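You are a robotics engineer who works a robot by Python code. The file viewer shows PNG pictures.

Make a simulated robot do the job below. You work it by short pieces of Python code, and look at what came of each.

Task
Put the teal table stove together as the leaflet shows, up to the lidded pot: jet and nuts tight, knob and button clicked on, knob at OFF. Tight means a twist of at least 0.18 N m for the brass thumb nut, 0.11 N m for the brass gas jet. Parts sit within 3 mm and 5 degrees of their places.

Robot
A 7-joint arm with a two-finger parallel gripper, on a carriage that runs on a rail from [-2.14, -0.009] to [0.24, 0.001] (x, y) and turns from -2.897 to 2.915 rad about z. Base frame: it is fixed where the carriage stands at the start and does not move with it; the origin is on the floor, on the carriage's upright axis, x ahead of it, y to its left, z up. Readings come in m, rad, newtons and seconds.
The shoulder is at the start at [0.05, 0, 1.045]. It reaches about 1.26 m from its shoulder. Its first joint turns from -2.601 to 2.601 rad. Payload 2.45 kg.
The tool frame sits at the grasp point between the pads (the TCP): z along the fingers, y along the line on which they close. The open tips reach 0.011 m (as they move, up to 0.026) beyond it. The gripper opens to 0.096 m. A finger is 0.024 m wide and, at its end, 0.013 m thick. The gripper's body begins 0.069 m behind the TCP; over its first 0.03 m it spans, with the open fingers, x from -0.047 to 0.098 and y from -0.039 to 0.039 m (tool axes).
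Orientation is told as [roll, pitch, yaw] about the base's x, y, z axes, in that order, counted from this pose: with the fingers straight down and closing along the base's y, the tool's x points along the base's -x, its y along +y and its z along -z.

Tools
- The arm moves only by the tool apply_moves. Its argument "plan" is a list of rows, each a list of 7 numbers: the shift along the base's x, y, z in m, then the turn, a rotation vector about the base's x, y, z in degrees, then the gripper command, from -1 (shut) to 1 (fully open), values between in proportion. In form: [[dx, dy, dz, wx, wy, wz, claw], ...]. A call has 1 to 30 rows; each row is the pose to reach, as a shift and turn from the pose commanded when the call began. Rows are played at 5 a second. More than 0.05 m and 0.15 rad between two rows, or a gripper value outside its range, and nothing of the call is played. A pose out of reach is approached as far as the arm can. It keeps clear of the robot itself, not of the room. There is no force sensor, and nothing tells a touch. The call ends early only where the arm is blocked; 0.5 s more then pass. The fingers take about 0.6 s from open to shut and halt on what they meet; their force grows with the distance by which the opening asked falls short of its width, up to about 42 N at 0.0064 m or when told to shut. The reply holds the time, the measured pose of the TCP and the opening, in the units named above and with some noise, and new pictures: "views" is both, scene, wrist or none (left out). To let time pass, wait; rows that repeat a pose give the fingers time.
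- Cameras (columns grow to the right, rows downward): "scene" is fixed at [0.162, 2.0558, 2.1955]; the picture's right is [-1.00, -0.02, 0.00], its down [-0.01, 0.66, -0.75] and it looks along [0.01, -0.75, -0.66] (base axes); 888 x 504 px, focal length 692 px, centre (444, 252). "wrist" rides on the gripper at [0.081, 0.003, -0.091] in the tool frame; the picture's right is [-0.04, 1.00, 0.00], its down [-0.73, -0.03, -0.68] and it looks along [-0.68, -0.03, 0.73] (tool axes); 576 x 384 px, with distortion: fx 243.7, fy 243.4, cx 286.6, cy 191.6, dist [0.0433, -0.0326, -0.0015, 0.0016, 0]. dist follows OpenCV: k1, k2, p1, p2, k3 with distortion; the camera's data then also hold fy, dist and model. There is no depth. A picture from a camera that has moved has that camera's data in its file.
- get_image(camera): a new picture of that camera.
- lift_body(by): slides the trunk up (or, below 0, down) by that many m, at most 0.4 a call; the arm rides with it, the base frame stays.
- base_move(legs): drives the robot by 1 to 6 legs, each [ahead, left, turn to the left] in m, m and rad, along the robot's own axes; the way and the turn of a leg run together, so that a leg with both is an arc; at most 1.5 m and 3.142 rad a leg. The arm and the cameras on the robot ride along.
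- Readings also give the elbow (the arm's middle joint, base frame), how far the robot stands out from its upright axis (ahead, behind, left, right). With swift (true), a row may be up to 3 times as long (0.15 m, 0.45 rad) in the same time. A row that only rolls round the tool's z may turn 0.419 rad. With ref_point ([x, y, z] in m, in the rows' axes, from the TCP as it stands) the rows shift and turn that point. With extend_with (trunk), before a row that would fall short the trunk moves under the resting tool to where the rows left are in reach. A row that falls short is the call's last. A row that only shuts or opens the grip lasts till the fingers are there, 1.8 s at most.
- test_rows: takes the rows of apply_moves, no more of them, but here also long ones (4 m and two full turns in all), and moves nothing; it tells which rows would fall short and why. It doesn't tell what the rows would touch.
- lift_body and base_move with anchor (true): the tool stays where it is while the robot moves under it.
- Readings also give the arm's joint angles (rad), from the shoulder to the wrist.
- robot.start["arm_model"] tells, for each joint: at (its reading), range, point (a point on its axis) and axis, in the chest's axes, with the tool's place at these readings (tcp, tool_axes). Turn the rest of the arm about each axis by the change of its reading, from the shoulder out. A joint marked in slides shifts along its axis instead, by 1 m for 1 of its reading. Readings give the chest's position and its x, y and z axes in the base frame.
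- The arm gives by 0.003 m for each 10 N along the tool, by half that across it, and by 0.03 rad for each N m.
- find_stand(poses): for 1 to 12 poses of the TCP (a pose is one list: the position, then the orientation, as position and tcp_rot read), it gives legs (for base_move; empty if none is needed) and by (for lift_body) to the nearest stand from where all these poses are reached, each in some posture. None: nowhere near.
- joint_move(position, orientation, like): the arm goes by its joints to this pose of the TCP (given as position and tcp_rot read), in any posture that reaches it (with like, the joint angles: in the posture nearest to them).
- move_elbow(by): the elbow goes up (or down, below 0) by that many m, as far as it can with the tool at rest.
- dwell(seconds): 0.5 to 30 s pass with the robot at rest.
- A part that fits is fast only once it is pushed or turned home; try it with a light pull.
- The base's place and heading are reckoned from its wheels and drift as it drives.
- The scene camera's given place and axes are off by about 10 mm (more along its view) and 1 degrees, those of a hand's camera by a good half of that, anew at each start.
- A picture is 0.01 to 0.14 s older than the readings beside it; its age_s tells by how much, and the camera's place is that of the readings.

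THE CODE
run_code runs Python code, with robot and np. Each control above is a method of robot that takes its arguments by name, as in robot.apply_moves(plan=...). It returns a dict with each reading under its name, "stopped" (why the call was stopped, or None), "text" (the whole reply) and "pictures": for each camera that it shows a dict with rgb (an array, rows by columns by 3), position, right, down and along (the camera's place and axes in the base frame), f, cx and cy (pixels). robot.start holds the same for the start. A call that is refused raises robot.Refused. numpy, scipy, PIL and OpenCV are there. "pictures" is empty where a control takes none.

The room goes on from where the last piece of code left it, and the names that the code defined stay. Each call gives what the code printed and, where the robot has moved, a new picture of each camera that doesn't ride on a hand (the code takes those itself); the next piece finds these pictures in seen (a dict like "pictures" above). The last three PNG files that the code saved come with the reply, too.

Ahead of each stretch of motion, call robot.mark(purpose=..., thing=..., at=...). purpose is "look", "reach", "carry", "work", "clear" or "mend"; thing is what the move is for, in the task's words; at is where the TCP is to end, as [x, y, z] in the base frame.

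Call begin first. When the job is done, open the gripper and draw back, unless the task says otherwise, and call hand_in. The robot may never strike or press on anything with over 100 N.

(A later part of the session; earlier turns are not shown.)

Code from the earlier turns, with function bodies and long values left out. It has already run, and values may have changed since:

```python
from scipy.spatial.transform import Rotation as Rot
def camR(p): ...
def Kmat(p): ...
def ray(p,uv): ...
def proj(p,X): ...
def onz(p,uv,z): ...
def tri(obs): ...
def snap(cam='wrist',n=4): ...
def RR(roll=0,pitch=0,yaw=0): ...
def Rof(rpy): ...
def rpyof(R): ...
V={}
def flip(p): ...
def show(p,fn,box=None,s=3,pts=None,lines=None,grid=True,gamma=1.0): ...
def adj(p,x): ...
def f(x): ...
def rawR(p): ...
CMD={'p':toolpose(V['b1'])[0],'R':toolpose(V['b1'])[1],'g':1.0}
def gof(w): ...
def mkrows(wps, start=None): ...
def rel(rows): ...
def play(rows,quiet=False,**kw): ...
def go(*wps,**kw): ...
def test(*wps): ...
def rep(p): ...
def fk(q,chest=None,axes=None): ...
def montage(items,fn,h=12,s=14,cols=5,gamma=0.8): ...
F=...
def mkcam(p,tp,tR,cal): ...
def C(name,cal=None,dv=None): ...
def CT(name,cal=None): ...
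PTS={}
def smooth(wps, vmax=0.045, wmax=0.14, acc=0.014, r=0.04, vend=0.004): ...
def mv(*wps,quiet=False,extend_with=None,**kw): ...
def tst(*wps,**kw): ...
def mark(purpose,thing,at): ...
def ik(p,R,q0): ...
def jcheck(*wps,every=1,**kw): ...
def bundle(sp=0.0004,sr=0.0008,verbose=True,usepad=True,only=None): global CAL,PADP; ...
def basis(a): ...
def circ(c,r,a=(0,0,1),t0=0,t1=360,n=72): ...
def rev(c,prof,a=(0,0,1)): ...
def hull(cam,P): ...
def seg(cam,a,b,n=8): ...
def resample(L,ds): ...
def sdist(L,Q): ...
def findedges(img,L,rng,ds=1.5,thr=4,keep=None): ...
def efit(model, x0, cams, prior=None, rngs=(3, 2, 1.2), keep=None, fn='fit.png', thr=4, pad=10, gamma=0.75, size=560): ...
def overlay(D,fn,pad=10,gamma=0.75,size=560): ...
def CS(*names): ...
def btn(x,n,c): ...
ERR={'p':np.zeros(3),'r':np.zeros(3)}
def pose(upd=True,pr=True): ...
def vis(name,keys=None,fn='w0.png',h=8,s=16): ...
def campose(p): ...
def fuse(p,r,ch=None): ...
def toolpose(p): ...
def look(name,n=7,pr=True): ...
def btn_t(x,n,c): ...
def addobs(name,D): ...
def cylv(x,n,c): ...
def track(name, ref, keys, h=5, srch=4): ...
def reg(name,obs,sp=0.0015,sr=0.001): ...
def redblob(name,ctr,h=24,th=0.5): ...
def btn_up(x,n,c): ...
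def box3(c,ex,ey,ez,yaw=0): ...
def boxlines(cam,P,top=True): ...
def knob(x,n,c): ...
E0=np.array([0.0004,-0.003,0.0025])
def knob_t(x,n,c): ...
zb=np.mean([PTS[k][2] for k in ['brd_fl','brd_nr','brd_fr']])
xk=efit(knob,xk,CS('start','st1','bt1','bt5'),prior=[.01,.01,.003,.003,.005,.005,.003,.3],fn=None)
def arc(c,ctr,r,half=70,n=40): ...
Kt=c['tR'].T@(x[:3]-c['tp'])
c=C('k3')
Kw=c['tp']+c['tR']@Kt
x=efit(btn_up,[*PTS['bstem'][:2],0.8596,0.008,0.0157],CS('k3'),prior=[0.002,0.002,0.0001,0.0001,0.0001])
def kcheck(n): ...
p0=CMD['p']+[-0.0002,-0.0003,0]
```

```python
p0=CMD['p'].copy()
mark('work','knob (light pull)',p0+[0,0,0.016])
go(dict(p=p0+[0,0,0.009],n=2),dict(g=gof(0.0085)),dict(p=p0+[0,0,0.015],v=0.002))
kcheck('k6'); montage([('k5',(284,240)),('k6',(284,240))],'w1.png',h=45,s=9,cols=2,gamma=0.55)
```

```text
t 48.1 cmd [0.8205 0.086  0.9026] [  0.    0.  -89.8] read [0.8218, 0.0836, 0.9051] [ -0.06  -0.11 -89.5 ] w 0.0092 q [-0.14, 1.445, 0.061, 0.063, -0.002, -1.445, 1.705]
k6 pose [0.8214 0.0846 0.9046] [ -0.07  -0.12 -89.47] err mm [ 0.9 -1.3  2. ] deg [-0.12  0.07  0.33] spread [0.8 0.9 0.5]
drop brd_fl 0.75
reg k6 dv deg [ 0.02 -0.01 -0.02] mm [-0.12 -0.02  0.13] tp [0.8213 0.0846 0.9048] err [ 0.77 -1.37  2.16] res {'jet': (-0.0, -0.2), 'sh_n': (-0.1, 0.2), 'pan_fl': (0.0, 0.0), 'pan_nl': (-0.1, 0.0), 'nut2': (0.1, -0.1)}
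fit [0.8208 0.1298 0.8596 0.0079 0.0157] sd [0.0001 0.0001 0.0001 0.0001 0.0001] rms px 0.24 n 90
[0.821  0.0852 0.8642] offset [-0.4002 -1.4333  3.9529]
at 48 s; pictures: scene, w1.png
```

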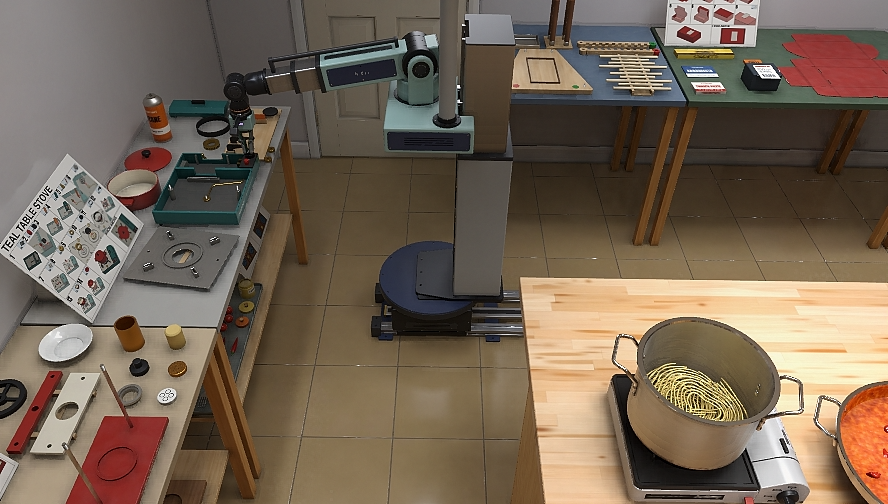

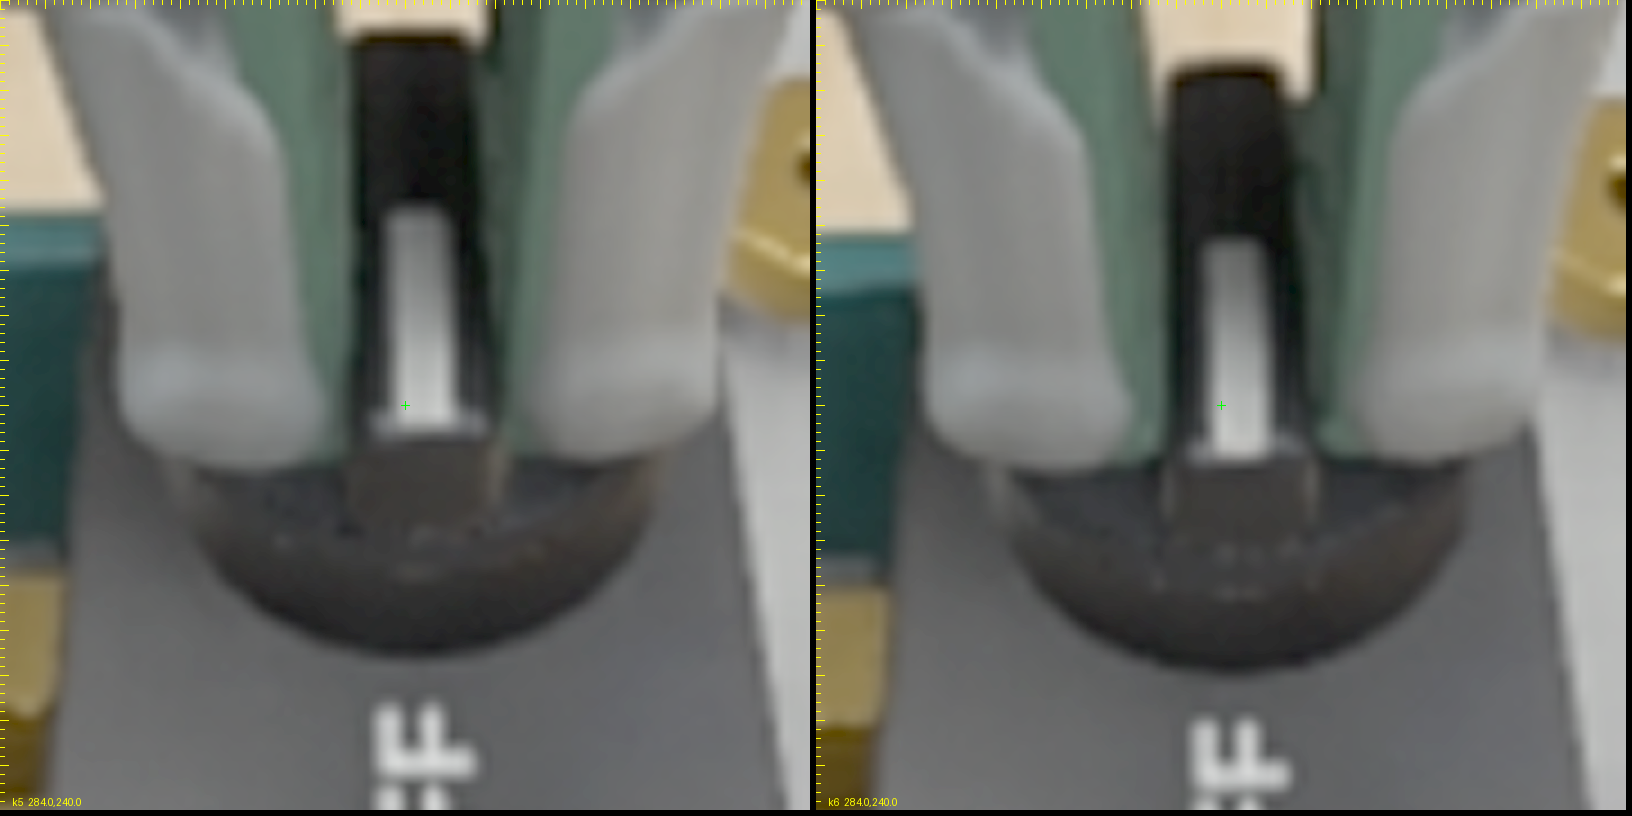

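```python
show(V['st2'],'w0.png',box=(30,0,150,130),s=8)
show(V['b1'],'w1.png',box=(190,70,290,200),s=8)
show(V['st1'],'w2.png',box=(240,150,400,345),s=6,gamma=0.7)
```

```text
at 48 s; pictures: w0.png, w1.png, w2.png
```

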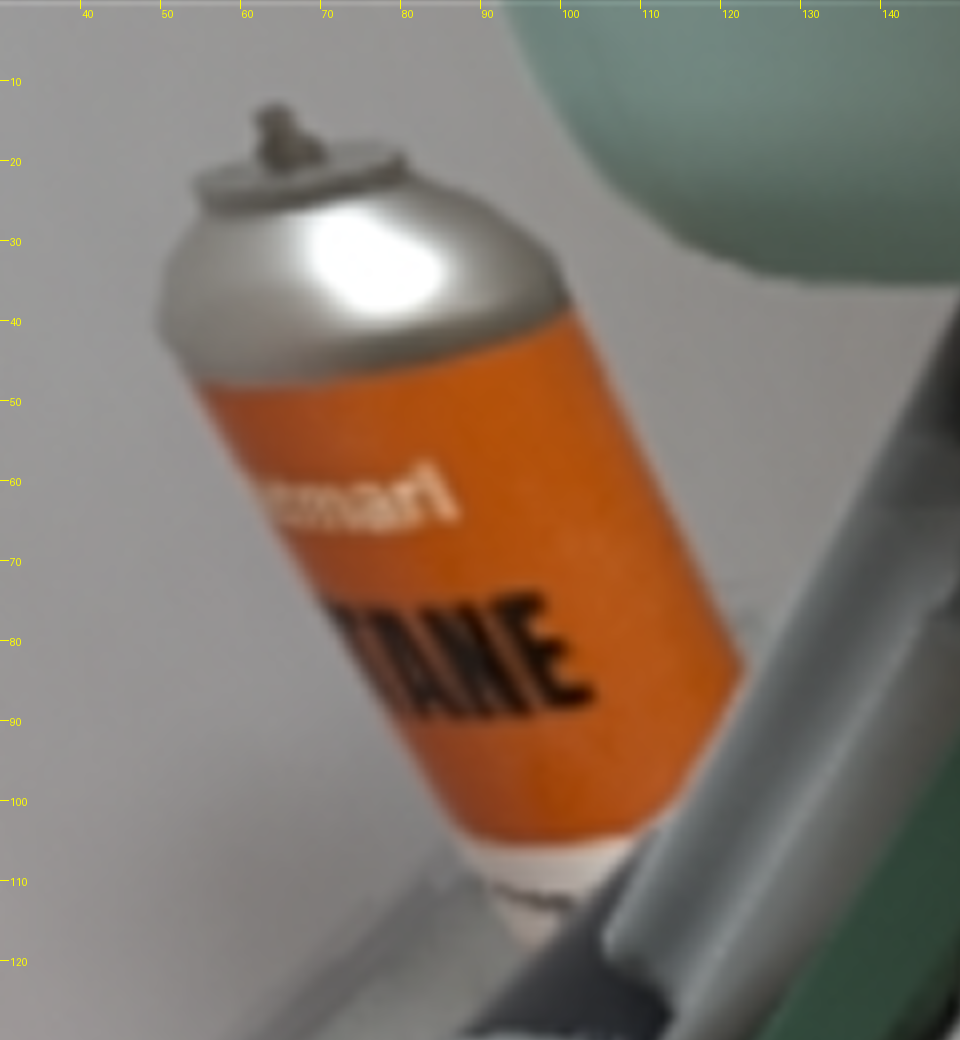

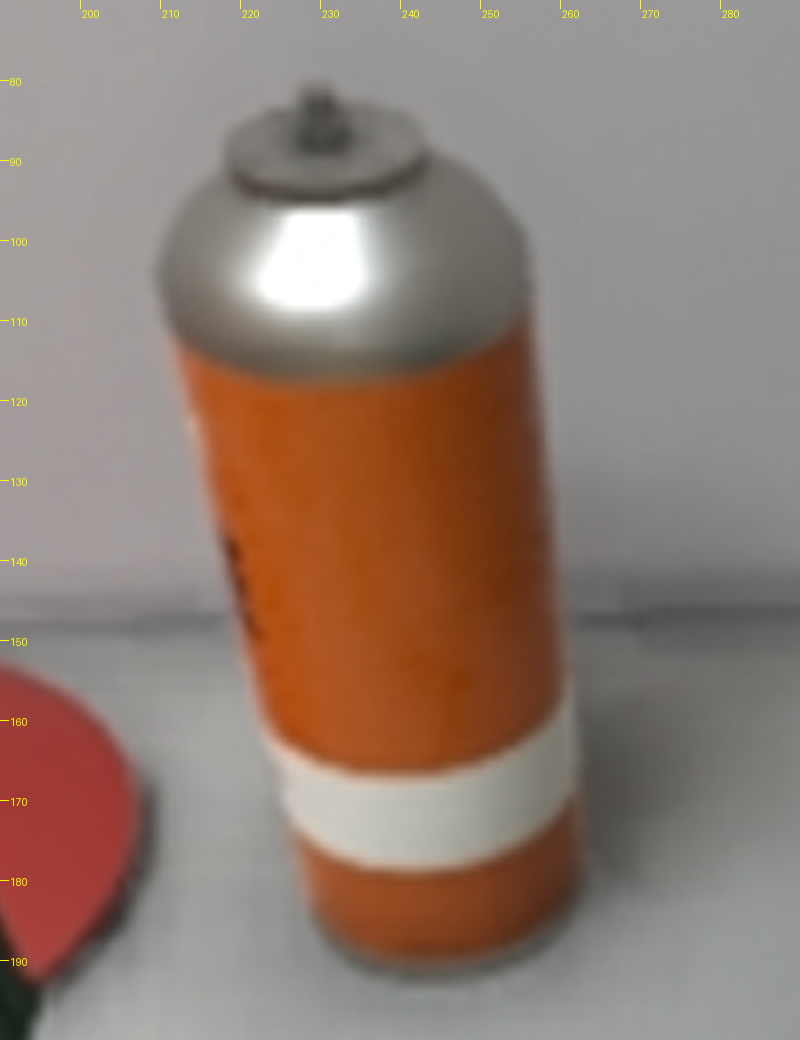

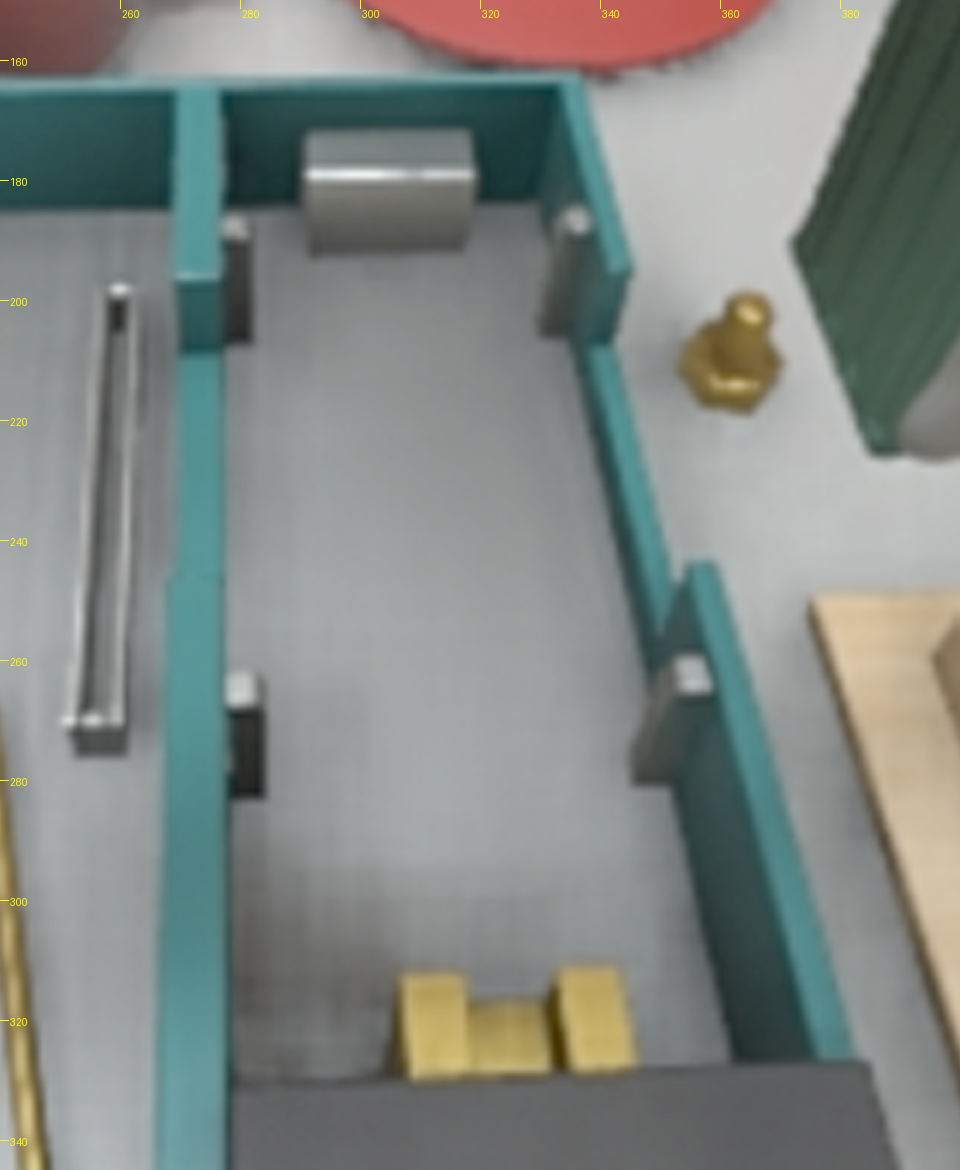

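```python
G={'can_stem':{'b1':(229.6,81.3),'st2':(64.0,13.7),'st1':(451.5,32.5)},
 'pFR':{'st1':(355,262.7),'k3':(168,248),'st2':(272.7,165)},'pRR':{'st1':(335.6,186.5),'k3':(13,254),'st2':(189,166.5)},
 'pFL':{'st1':(280.5,264.7),'k3':(123,378),'bt10':(264,157),'bt5':(261.7,106.7)},'pRL':{'st1':(279.2,188.2),'bt10':(266.7,97)},
 'stopL':{'st1':(290.6,178.8),'bt10':(281.3,94.7),'b1':(49,245)},'stopR':{'st1':(319.3,178.8),'bt10':(313,94.3),'b1':(82,244.5)},
 'fkL':{'st1':(306.6,312.3),'k3':(220,327),'bt10':(292.8,194.3)},'fkL2':{'st1':(317.7,312),'k3':(222.3,310.5),'bt10':(305.7,194)},
 'fkR2':{'st1':(332.5,311.2),'k3':(225.7,288.3)},'fkR':{'st1':(343.4,311),'k3':(227.3,274)},
 'nRn':{'st1':(359.3,243.7),'k3':(142,236.7)},'nRf':{'st1':(345.5,195.5),'k3':(41.5,239.7)},
 }
its=[(v,uv,k) for k in G for v,uv in G[k].items()]
montage(its,'w0.png',h=8,s=14,cols=8)
for k in G: X,e=tri([(C(v),uv) for v,uv in G[k].items()]); print(k,X,(np.array(e)*1e3).round(1))
def can(x,n,c): 
    P=rev([x[0],x[1],0.7990],[(x[2],0.004),(x[2],x[3])]); ctr=np.array([x[0],x[1],0]); d=c['position'][:2]-ctr[:2]; t=np.arctan2(d[1],d[0]); b=np.arccos(x[2]/np.linalg.norm(d))
    Ls=[seg(c,ctr+[x[2]*np.cos(t+s*b),x[2]*np.sin(t+s*b),0.81],ctr+[x[2]*np.cos(t+s*b),x[2]*np.sin(t+s*b),0.799+x[3]]) for s in(1,-1)]
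    return Ls+[arc(c,ctr+[0,0,0.799+x[3]],x[2],60)]
xc=efit(can,[1.19,-0.1115,0.033,0.145],CS('b1','st2','start'),prior=[.01,.01,.005,.02],rngs=(5,3,1.5),keep={'st2':lambda u,v:v<80,'start':lambda u,v:v>64})
```

```text
can_stem [ 1.1916 -0.1104  0.9822] [0.7 0.7 1.4]
pFR [0.9033 0.069  0.8502] [0.3 0.3 0.1]
pRR [1.0115 0.07   0.85  ] [0.4 0.6 0.6]
pFL [0.9034 0.1439 0.8501] [0.2 0.7 0.3 0.4]
pRL [1.0079 0.1438 0.8521] [0. 0.]
stopL [1.0377 0.1268 0.8392] [1.  1.4 2.2]
stopR [1.0384 0.0861 0.8379] [0.5 2.4 2.8]
fkL [0.858  0.122  0.8519] [0.1 0.2 0.2]
fkL2 [0.8582 0.1127 0.8514] [0.5 0.2 0.2]
fkR2 [0.8587 0.0991 0.8497] [0.1 0.1]
fkR [0.8591 0.0892 0.8486] [0.1 0.1]
nRn [0.9236 0.0603 0.8525] [0.3 0.3]
nRf [0.9914 0.0619 0.8546] [0.8 0.8]
fit [ 1.1917 -0.1104  0.0321  0.1479] sd [0.0004 0.0002 0.0002 0.0003] rms px 0.36 n 291
at 48 s; pictures: w0.png, fit.png
```

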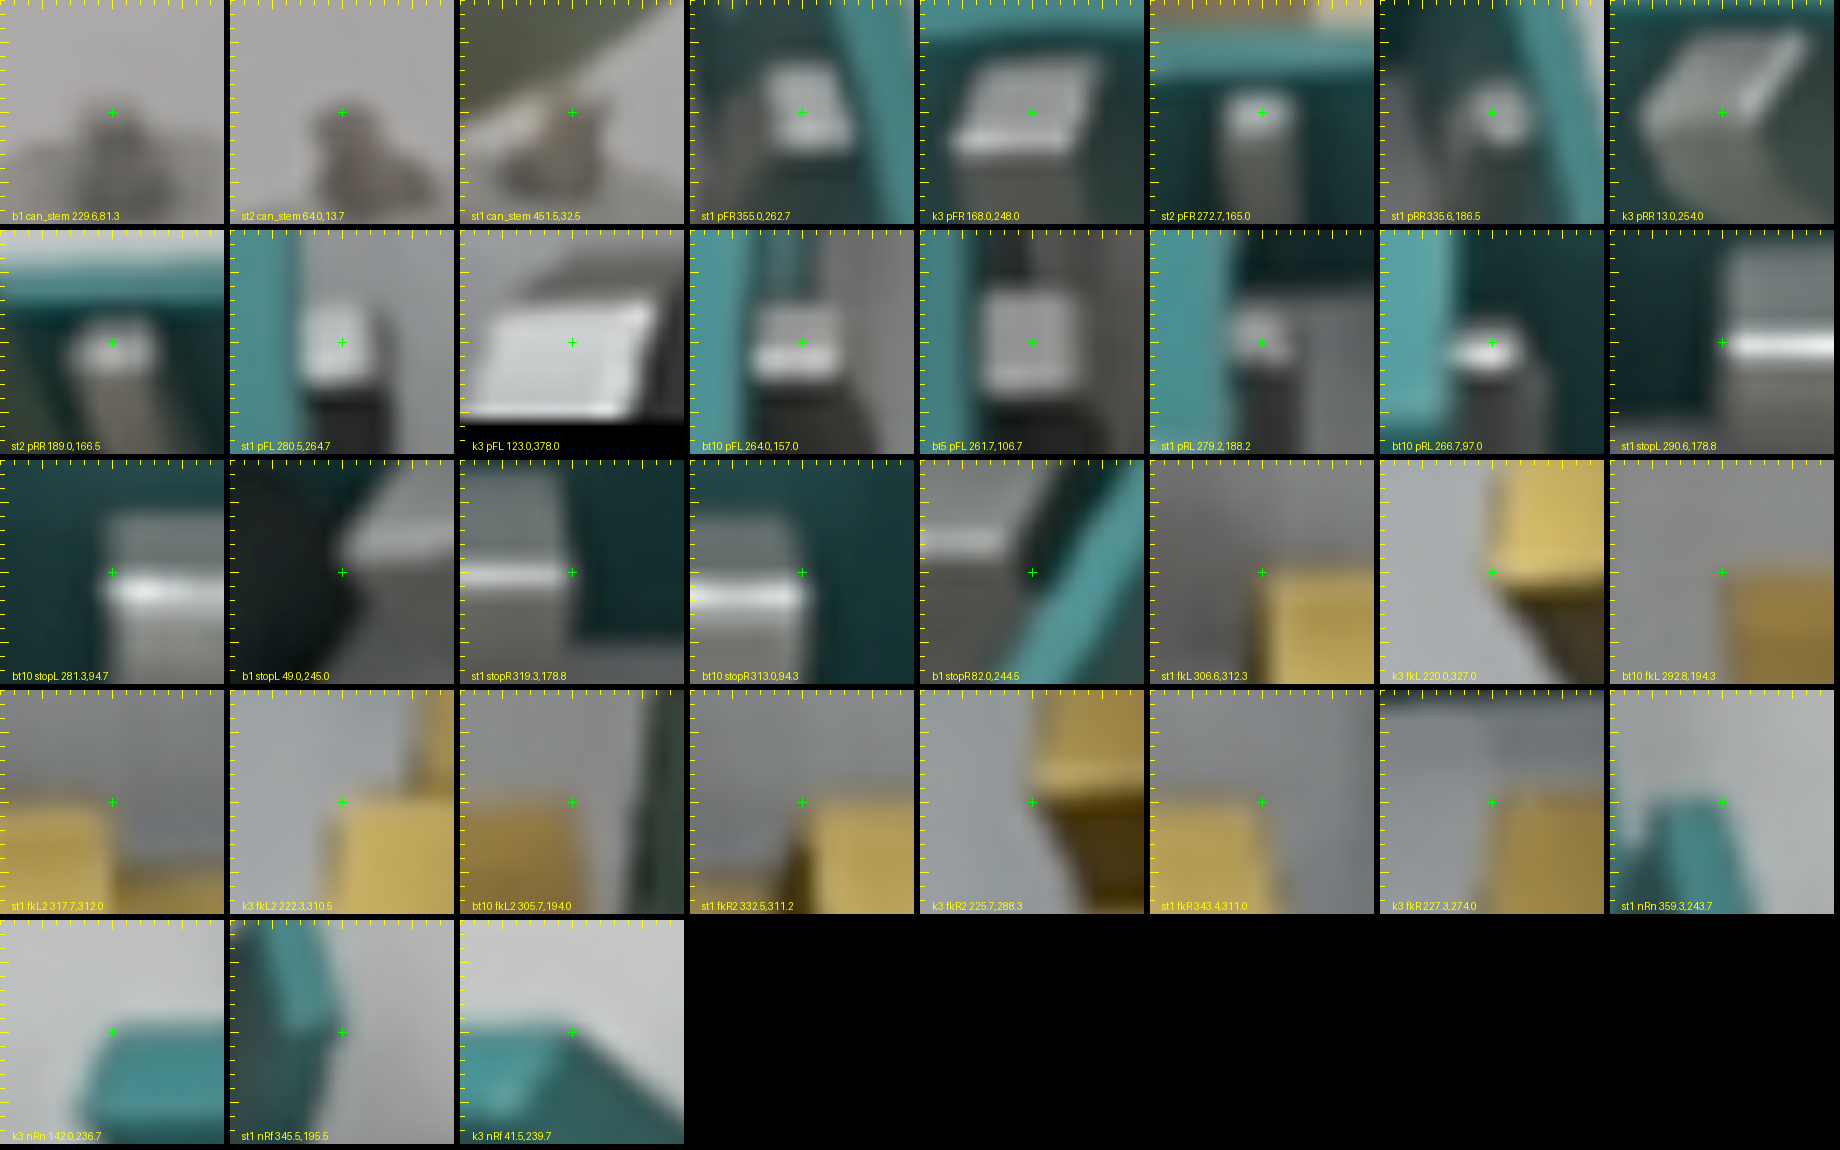

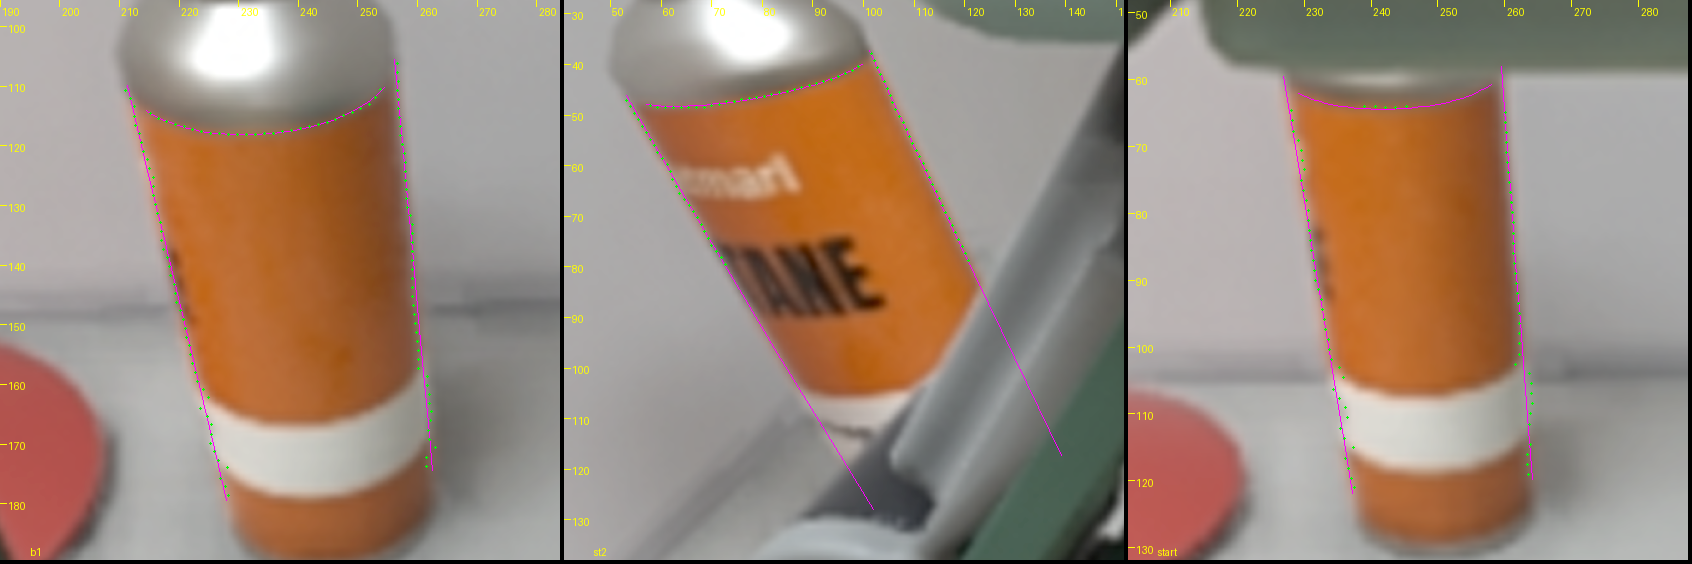

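```python
G.update({'stopL':{'st1':(290.8,179.3),'bt10':(280.8,96.5),'b1':(48.7,244)},'stopR':{'st1':(318.8,179.3),'bt10':(313.3,96.5),'b1':(80,243)},
 'pFR':{'st1':(355.4,262.4),'k3':(167.7,247.3),'st2':(272.8,165)},'pRR':{'st1':(335.9,186.7),'k3':(13.3,251.9),'st2':(189.2,166.8)},
 'pFL':{'st1':(280.0,265.0),'k3':(122.3,379.3),'bt10':(264.3,157),'bt5':(261.5,106.7)},'pRL':{'st1':(279.0,187.7),'bt10':(266.4,97.4)},
 'nRn':{'st1':(359.6,243.3),'k3':(141.7,236.0)},'nRf':{'st1':(345.5,194.8),'k3':(41.8,239.3)}})
for k in ['stopL','stopR','pFR','pRR','pFL','pRL','nRn','nRf','fkL']:
    X,e=tri([(C(v),uv) for v,uv in G[k].items()]); print(k,X,(np.array(e)*1e3).round(1)); F[k]=G[k]; PTS[k]=X
for k,ob in {'collar':{'b1':(230.8,88),'st2':(67.3,21.2)},'notchb':{'st1':(342,207.3),'k3':(62.5,256.5)},'pFRb':{'st1':(345.3,280.7),'k3':(186.3,275)},'pFLb':{'st1':(284,283),'bt10':(270.6,189.3),'bt5':(269.3,131)},'stopb':{'st1':(291.5,192.5),'bt10':(282.3,115.5)}}.items():
    X,e=tri([(C(v),uv) for v,uv in ob.items()]); print(k,X,(np.array(e)*1e3).round(1))
def col(x,n,c): return [proj(c,circ([xc[0],xc[1],x[0]],x[1]))]
efit(col,[0.972,0.016],CS('b1','st2'),prior=[.005,.005],rngs=(2,1.2))
psi=45;phi=12
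Rc=RR(0,90-phi,psi-180); fc=Rc[:,2]; print(fc,Rc[:,0])
Gc=np.array([1.1917,-0.1104,0.799+0.078]); Pc=Gc-fc*0.012; prec=Pc-fc*0.065
Wc=[dict(p=CMD['p']+[0,0,0.04],g=gof(0.03),r=0.03),dict(p=[0.98,-0.08,0.96],R=RR(0,35,-120),g=0.6,r=0.1),dict(p=prec,R=Rc,g=1)]
Q=jcheck(*Wc); tst(*Wc)
Rcp=RR(0,-phi,0)
Wp=Wc+[dict(p=Pc),dict(p=Pc+[0,0,0.06]),dict(p=[1.05,0.0,1.0],R=RR(0,35,-70)),dict(p=[0.955,0.1065,0.94],R=Rcp),dict(p=[0.955,0.1065,0.856])]
Q=jcheck(*Wp); tst(*Wp); print(Q.round(2))
```

```text
stopL [1.0384 0.1273 0.8378] [0.4 0.3 0.5]
stopR [1.0384 0.0869 0.8375] [0.3 0.3 0. ]
pFR [0.9035 0.0687 0.8503] [0.2 0.5 0.5]
pRR [1.0118 0.0691 0.8496] [0.5 0.6 0.1]
pFL [0.9036 0.1441 0.8498] [0.5 0.6 0.3 0.3]
pRL [1.0104 0.1442 0.8504] [0.1 0.1]
nRn [0.9237 0.0601 0.8531] [0.3 0.3]
nRf [0.9926 0.0613 0.8541] [0.4 0.4]
fkL [0.858  0.122  0.8519] [0.1 0.2 0.2]
collar [ 1.1921 -0.1104  0.9735] [0.2 0.2]
notchb [0.9923 0.0618 0.8304] [0.6 0.6]
pFRb [0.8998 0.0733 0.8155] [0.1 0.1]
pFLb [0.9003 0.1403 0.8136] [0.1 0.1 0.1]
stopb [1.0365 0.126  0.8131] [0.2 0.2]
fit [0.9706 0.0176] sd [0.0003 0.0006] rms px 0.43 n 65
[ 0.6917  0.6917 -0.2079] [0.147  0.147  0.9781]
15 rows; min [-0.14  1.26  0.06  0.06  0.   -1.49  1.32] max [ 0.4   1.52  0.19  0.19  1.48 -1.15  1.73] end [ 0.4   1.26  0.19  0.19  1.48 -1.15  1.32] OK max step [0.09 0.04 0.01 0.01 0.16 0.05 0.08]
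15 every row is in reach
40 rows; min [-0.16  1.26  0.06  0.06 -0.04 -1.82  0.16] max [ 0.4   1.56  0.2   0.2   1.49 -1.08  1.73] end [-0.16  1.38  0.11  0.11 -0.04 -1.18  0.17] OK max step [0.09 0.05 0.01 0.01 0.16 0.09 0.11]
30 every row is in reach
[[-0.14  1.48  0.06  0.06  0.   -1.48  1.71]
 [-0.1   1.51  0.06  0.06  0.05 -1.49  1.71]
 [-0.02  1.52  0.07  0.07  0.15 -1.46  1.7 ]
 [ 0.06  1.51  0.08  0.08  0.25 -1.44  1.7 ]
 [ 0.14  1.51  0.09  0.09  0.36 -1.41  1.7 ]
 [ 0.2   1.5   0.1   0.1   0.46 -1.39  1.71]
 [ 0.25  1.49  0.11  0.11  0.57 -1.36  1.73]
 [ 0.29  1.46  0.13  0.13  0.69 -1.31  1.69]
 [ 0.33  1.43  0.14  0.14  0.83 -1.26  1.63]
 [ 0.36  1.39  0.15  0.15  0.98 -1.22  1.56]
 [ 0.38  1.35  0.16  0.16  1.13 -1.18  1.49]
 [ 0.39  1.31  0.17  0.17  1.29 -1.16  1.41]
 [ 0.4   1.27  0.19  0.19  1.45 -1.14  1.34]
 [ 0.36  1.26  0.2   0.2   1.49 -1.11  1.32]
 [ 0.33  1.28  0.2   0.2   1.49 -1.08  1.35]
 [ 0.33  1.32  0.2   0.2   1.47 -1.08  1.39]
 [ 0.33  1.35  0.2   0.2   1.36 -1.17  1.4 ]
 [ 0.32  1.37  0.2   0.2   1.26 -1.26  1.4 ]
 [ 0.31  1.4   0.2   0.2   1.16 -1.34  1.38]
 [ 0.3   1.43  0.2   0.2   1.07 -1.42  1.36]
 [ 0.28  1.45  0.2   0.2   0.98 -1.5   1.34]
 [ 0.26  1.47  0.2   0.2   0.89 -1.58  1.31]
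 [ 0.23  1.5   0.2   0.2   0.81 -1.65  1.27]
 [ 0.2   1.52  0.2   0.2   0.72 -1.72  1.23]
 [ 0.17  1.54  0.2   0.2   0.62 -1.78  1.19]
 [ 0.13  1.55  0.2   0.2   0.53 -1.82  1.12]
 [ 0.11  1.55  0.19  0.19  0.47 -1.8   1.01]
 [ 0.08  1.56  0.18  0.18  0.4  -1.77  0.91]
 [ 0.05  1.56  0.17  0.17  0.34 -1.73  0.81]
 [ 0.03  1.56  0.17  0.17  0.28 -1.69  0.71]
 [-0.    1.55  0.16  0.16  0.22 -1.64  0.61]
 [-0.03  1.55  0.15  0.15  0.17 -1.59  0.52]
 [-0.06  1.54  0.14  0.14  0.12 -1.53  0.43]
 [-0.09  1.54  0.13  0.13  0.07 -1.47  0.35]
 [-0.12  1.53  0.12  0.12  0.02 -1.4   0.27]
 [-0.15  1.51  0.11  0.11 -0.02 -1.32  0.18]
 [-0.16  1.46  0.11  0.11 -0.03 -1.25  0.16]
 [-0.16  1.42  0.11  0.11 -0.03 -1.21  0.17]
 [-0.16  1.39  0.11  0.11 -0.04 -1.18  0.17]
 [-0.16  1.38  0.11  0.11 -0.04 -1.18  0.17]]
at 48 s; pictures: scene, fit.png
```

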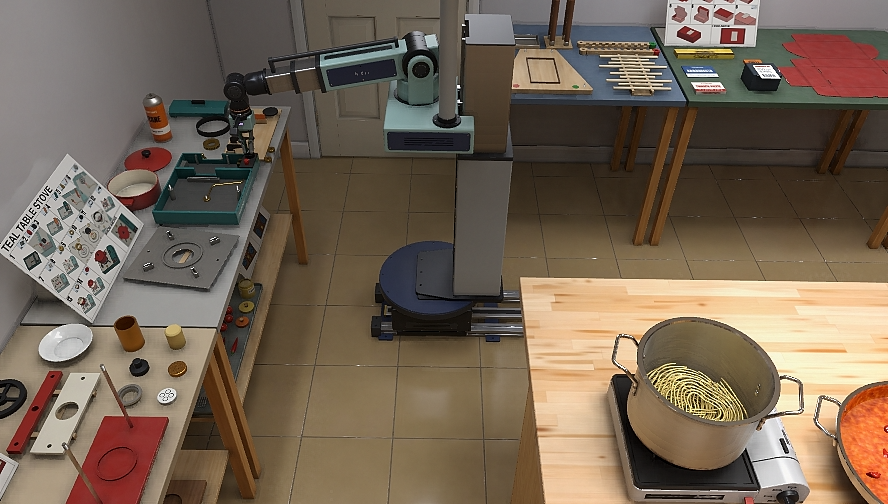

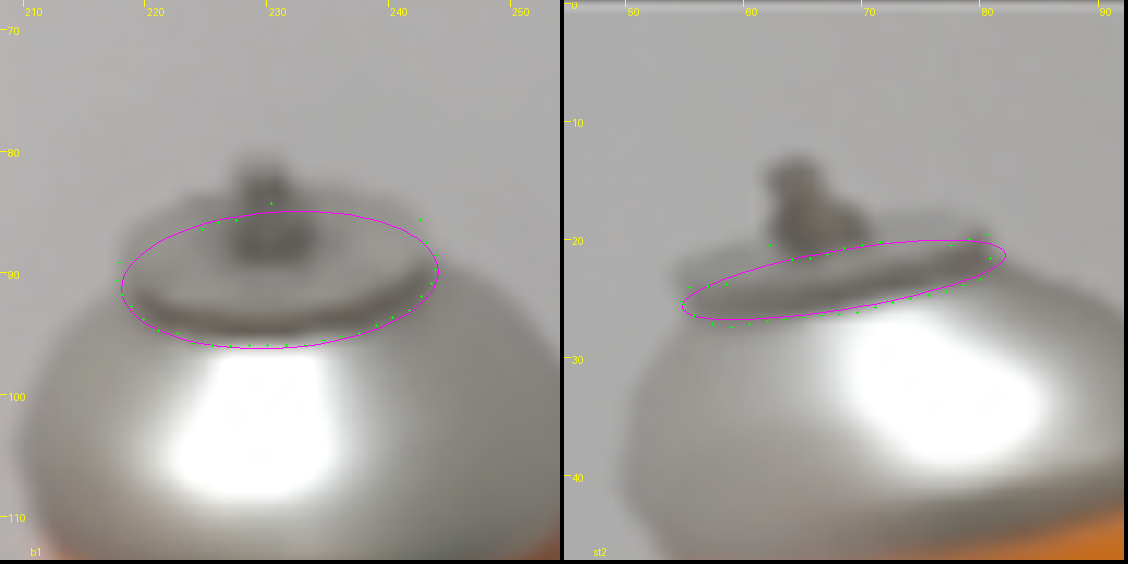

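```python
def ztip(w): return float(np.interp(w,[0,0.016,0.03,0.045,0.065,0.08,0.096],[0.026,0.026,0.0257,0.0243,0.0205,0.0165,0.0107]))
def gridbox(xs,ys,zs,d=0.012):
    g=[np.linspace(a,b,max(2,int(abs(b-a)/d)+1)) for a,b in (xs,ys,zs)]; P=np.array(np.meshgrid(*g)).reshape(3,-1).T
    return P[(P[:,0]==xs[0])|(P[:,0]==xs[1])|(P[:,1]==ys[0])|(P[:,1]==ys[1])|(P[:,2]==zs[0])|(P[:,2]==zs[1])]
BODY=np.vstack([gridbox((-0.047,0.035),(-0.039,0.039),(-0.14,-0.069)),gridbox((0.035,0.105),(-0.022,0.022),(-0.125,-0.069)),gridbox((-0.045,0.045),(-0.05,0.05),(-0.265,-0.14))])
def handpts(w):
    z=ztip(w); h=w/2; P=[BODY]
    for s in (1,-1):
        P+=[gridbox((-0.012,0.012),(s*h,s*(h+0.013)),(z-0.03,z),0.006),gridbox((-0.015,0.015),(s*h,s*(h+0.023)),(z-0.055,z-0.03),0.008),gridbox((-0.014,0.014),(s*0.02,s*max(0.04,h+0.015)),(-0.069,z-0.055),0.01)]
    return np.vstack(P)
OB={'table':('b',0.766,1.33,-0.357,0.82,0.7995),'stove':('b',0.799,1.058,0.06,0.385,0.8545),'panel':('b',0.799,0.844,0.06,0.146,0.8583),'knob':('c',0.8206,0.0838,0.017,0.885),'button':('c',0.8205,0.1298,0.008,0.876),
 'fstud':('c',0.82,0.2688,0.004,0.871),'rstud':('c',1.037,0.27,0.004,0.871),'can':('c',1.1917,-0.1104,0.033,0.983),'lid':('c',1.195,0.041,0.075,0.82),'lidk':('c',1.195,0.041,0.013,0.84),'pot':('c',1.19,0.235,0.075,0.875),
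 'cover':('b',0.995,1.21,-0.345,-0.25,0.835),'covh':('b',1.07,1.13,-0.305,-0.29,0.848),'burner':('c',0.975,-0.295,0.032,0.852),'wring':('c',1.03,-0.175,0.058,0.82),'bring':('c',0.997,-0.065,0.027,0.814),'jet':('c',1.006,0.026,0.012,0.826),
 'board':('b',0.795,0.945,-0.326,0.025,0.8062),'shield':('b',0.833,0.936,-0.221,-0.212,0.846),'cap':('c',0.835,-0.285,0.03,0.826),'peg':('c',0.904,-0.284,0.005,0.824),'plate':('b',0.79,1.08,0.41,0.67,0.825),'wall':('b',1.325,2,-2,2,3),
 'leaflet':('b',1.10,1.26,0.385,0.81,1.07),'nut1':('c',0.7788,-0.0356,0.016,0.8132),'nut2':('c',0.7778,0.0266,0.016,0.8132)}
for i in range(4): OB['sup%d'%(i+1)]=('b',0.855,0.93,-0.05*i-0.004,-0.05*i+0.003,0.849)
def obd(o,P):
    if o[0]=='b': d=np.c_[np.maximum(o[1]-P[:,0],P[:,0]-o[2]),np.maximum(o[3]-P[:,1],P[:,1]-o[4]),P[:,2]-o[5]]
    else: d=np.c_[np.hypot(P[:,0]-o[1],P[:,1]-o[2])-o[3],P[:,2]-o[4]]
    return (np.linalg.norm(np.maximum(d,0),axis=1)+np.minimum(d.max(1),0)).min()
def clear(rows,held=None,w=None,lim=0.015,skip=()):
    best={}; prev=(CMD['p'],CMD['R'],CMD['g'])
    for i,row in enumerate(rows):
        for t in (0.5,1.0):
            p=prev[0]+(row[0]-prev[0])*t+E0; R=Rot.from_rotvec(Rot.from_matrix(row[1]@prev[1].T).as_rotvec()*t).as_matrix()@prev[1]; g=prev[2]+(row[2]-prev[2])*t
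            H=handpts(w if w is not None else (g+1)/2*0.096)@R.T+p
            for tag,P in [('',H)]+([('held:',held@R.T+p)] if held is not None else []):
                for k,o in OB.items():
                    if k in skip: continue
                    d=obd(o,P)
                    if d<best.get(tag+k,(lim,))[0]: best[tag+k]=(d,i)
        prev=row
    print('clearance mm (row of %d):'%len(rows),{k:(round(float(d)*1e3,1),i) for k,(d,i) in best.items()})
E0=np.array([0.0004,-0.0025,0.0025])
Wc=[dict(p=CMD['p']+[0,0,0.04],g=gof(0.03),r=0.03),dict(p=[0.98,-0.09,0.96],R=RR(0,35,-120),g=0.6,r=0.1),dict(p=prec-E0,R=Rc,g=1)]
mark('clear','knob',CMD['p']+[0,0,0.03])
go(dict(g=gof(0.02)),quiet=True)
rows=smooth(Wc); clear(rows,lim=0.03); clear(smooth(Wc+[dict(p=Pc-E0,r=0)]),lim=0.03)
```

```text
clearance mm (row of 15): {'knob': (4.5, 0), 'cover': (26.7, 14), 'covh': (25.7, 14)}
clearance mm (row of 17): {'knob': (4.1, 0), 'cover': (26.5, 15), 'covh': (25.2, 15), 'can': (15.0, 16)}
at 49 s; pictures: scene
```

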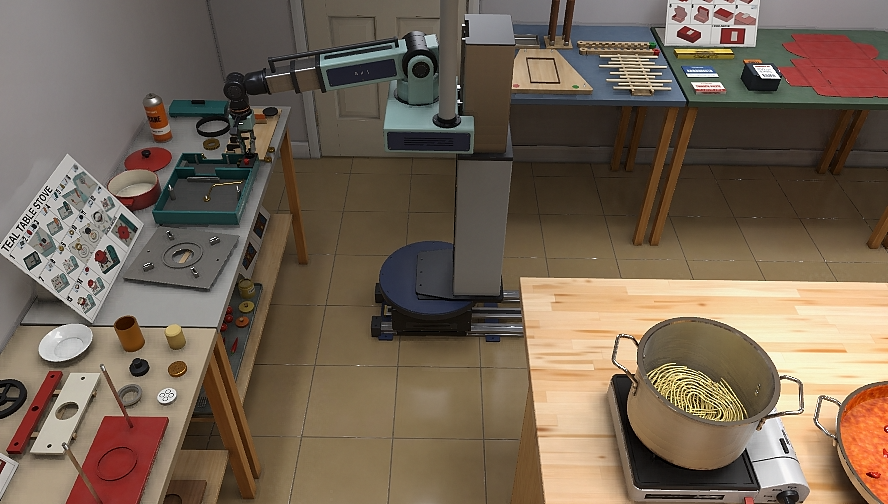

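```python
mark('reach','gas cartridge',prec)
play(rows); look('c1'); show(V['c1'],'w0.png')
xc1=efit(can,xc,CS('c1'),prior=[.01,.01,.001,.002],rngs=(6,3,1.5))
```

```text
t 52.4 cmd [ 1.138  -0.1612  0.8905] [  -0.   78. -135.] read [1.141, -0.1639, 0.8917] [   0.4    78.04 -134.7 ] w 0.0957 q [0.405, 1.26, 0.192, 0.194, 1.477, -1.145, 1.321]
c1 pose [ 1.1401 -0.1632  0.8912] [   0.43   77.96 -134.71] err mm [ 2.1 -2.   0.7] deg [-0.09 -0.03 -0.13] spread [1.6 1.  0.5]
fit [ 1.1918 -0.1104  0.0323  0.1487] sd [0.0032 0.0033 0.001  0.0013] rms px 0.38 n 329
at 52 s; pictures: scene, w0.png, fit.png
```

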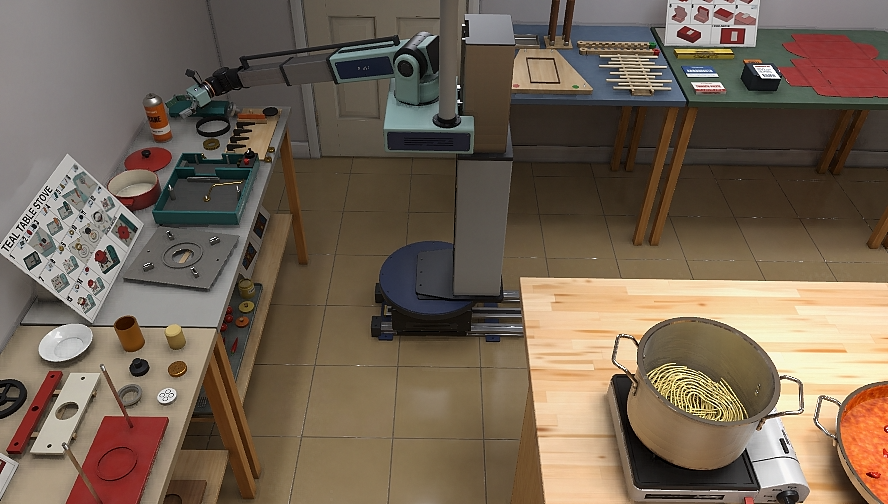

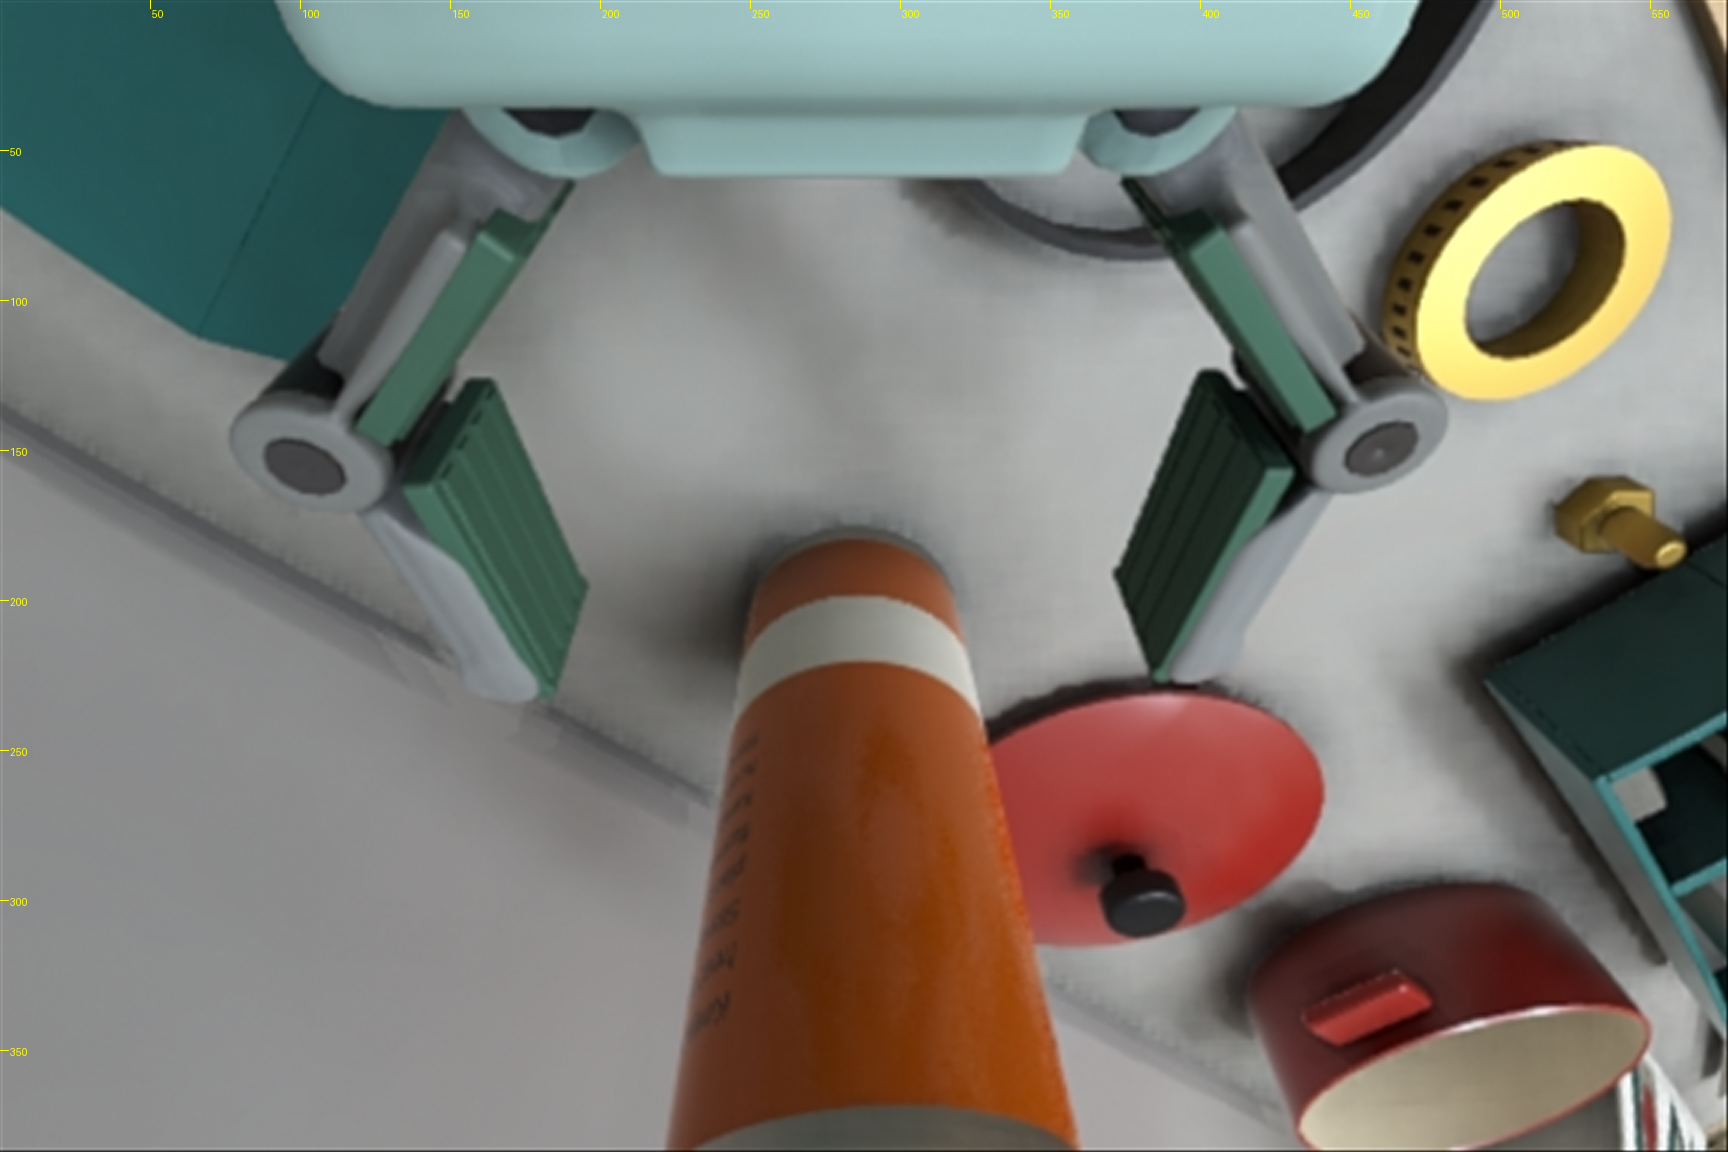

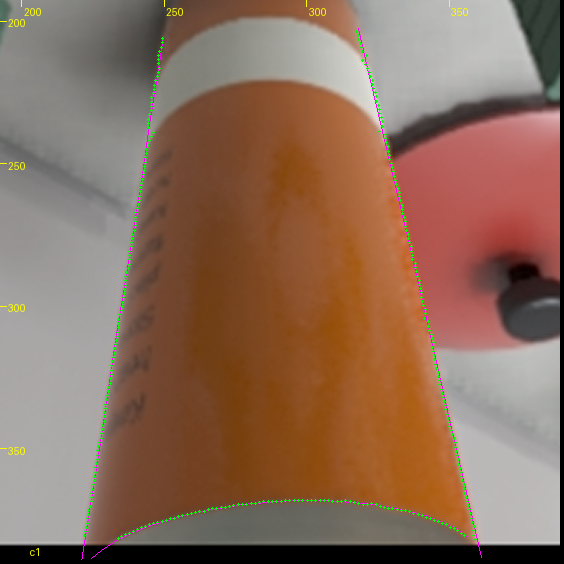

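```python
mark('reach','gas cartridge',Pc)
mv(dict(p=Pc-ERR['p'],g=gof(0.085)),acc=0.01,vend=0.003,quiet=True)
look('c2',4)
go(dict(g=gof(0.056)))
look('c3'); show(V['c3'],'w0.png')
def can2(x,n,c):
    b=np.array(x[:3]); a=np.array([x[4],x[5],1.]); a/=np.linalg.norm(a); r=x[3]
    u,v,_=basis(a); d=c['position']-b; t=np.arctan2(d@v,d@u); be=np.arccos(r/np.hypot(d@u,d@v))
    Ls=[seg(c,b+r*(np.cos(t+s*be)*u+np.sin(t+s*be)*v)+a*0.01,b+r*(np.cos(t+s*be)*u+np.sin(t+s*be)*v)+a*0.14) for s in(1,-1)]
    return Ls+[proj(c,circ(b+a*h,r,a,np.degrees(t)-55,np.degrees(t)+55,30)) for h in x[6:]]
x1=efit(can2,[1.1918,-0.1104,0.7995,0.0323,0,0,0.005,0.030,0.054],CS('c1','b1','start'),prior=[.002,.002,1e-5,.001,1e-4,1e-4,.01,.01,.01],rngs=(5,3,1.5),keep={'start':lambda u,v:v>64},fn='fit.png')
```

```text
c2 pose [ 1.1815 -0.1169  0.882 ] [   0.12   78.04 -134.87] err mm [ 0.1 -0.3  3.1] deg [ 0.01 -0.05  0.01] spread [1.4 0.9 0.4]
t 54.7 cmd [ 1.1813 -0.1167  0.8788] [  -0.   78. -135.] read [1.1821, -0.1185, 0.8831] [   0.4    78.04 -134.65] w 0.065 q [0.333, 1.258, 0.204, 0.206, 1.497, -1.079, 1.323]
c3 pose [ 1.1815 -0.117   0.8822] [   0.15   78.06 -134.86] err mm [ 0.2 -0.3  3.3] deg [ 0.02 -0.06 -0.01] spread [1.4 1.  0.5]
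fit [ 1.1922 -0.11    0.7995  0.0324  0.     -0.     -0.0007  0.035   0.061 ] sd [0.0003 0.0003 0.     0.0001 0.0001 0.0001 0.0007 0.0006 0.0004] rms px 0.48 n 655
at 55 s; pictures: scene, w0.png, fit.png
```

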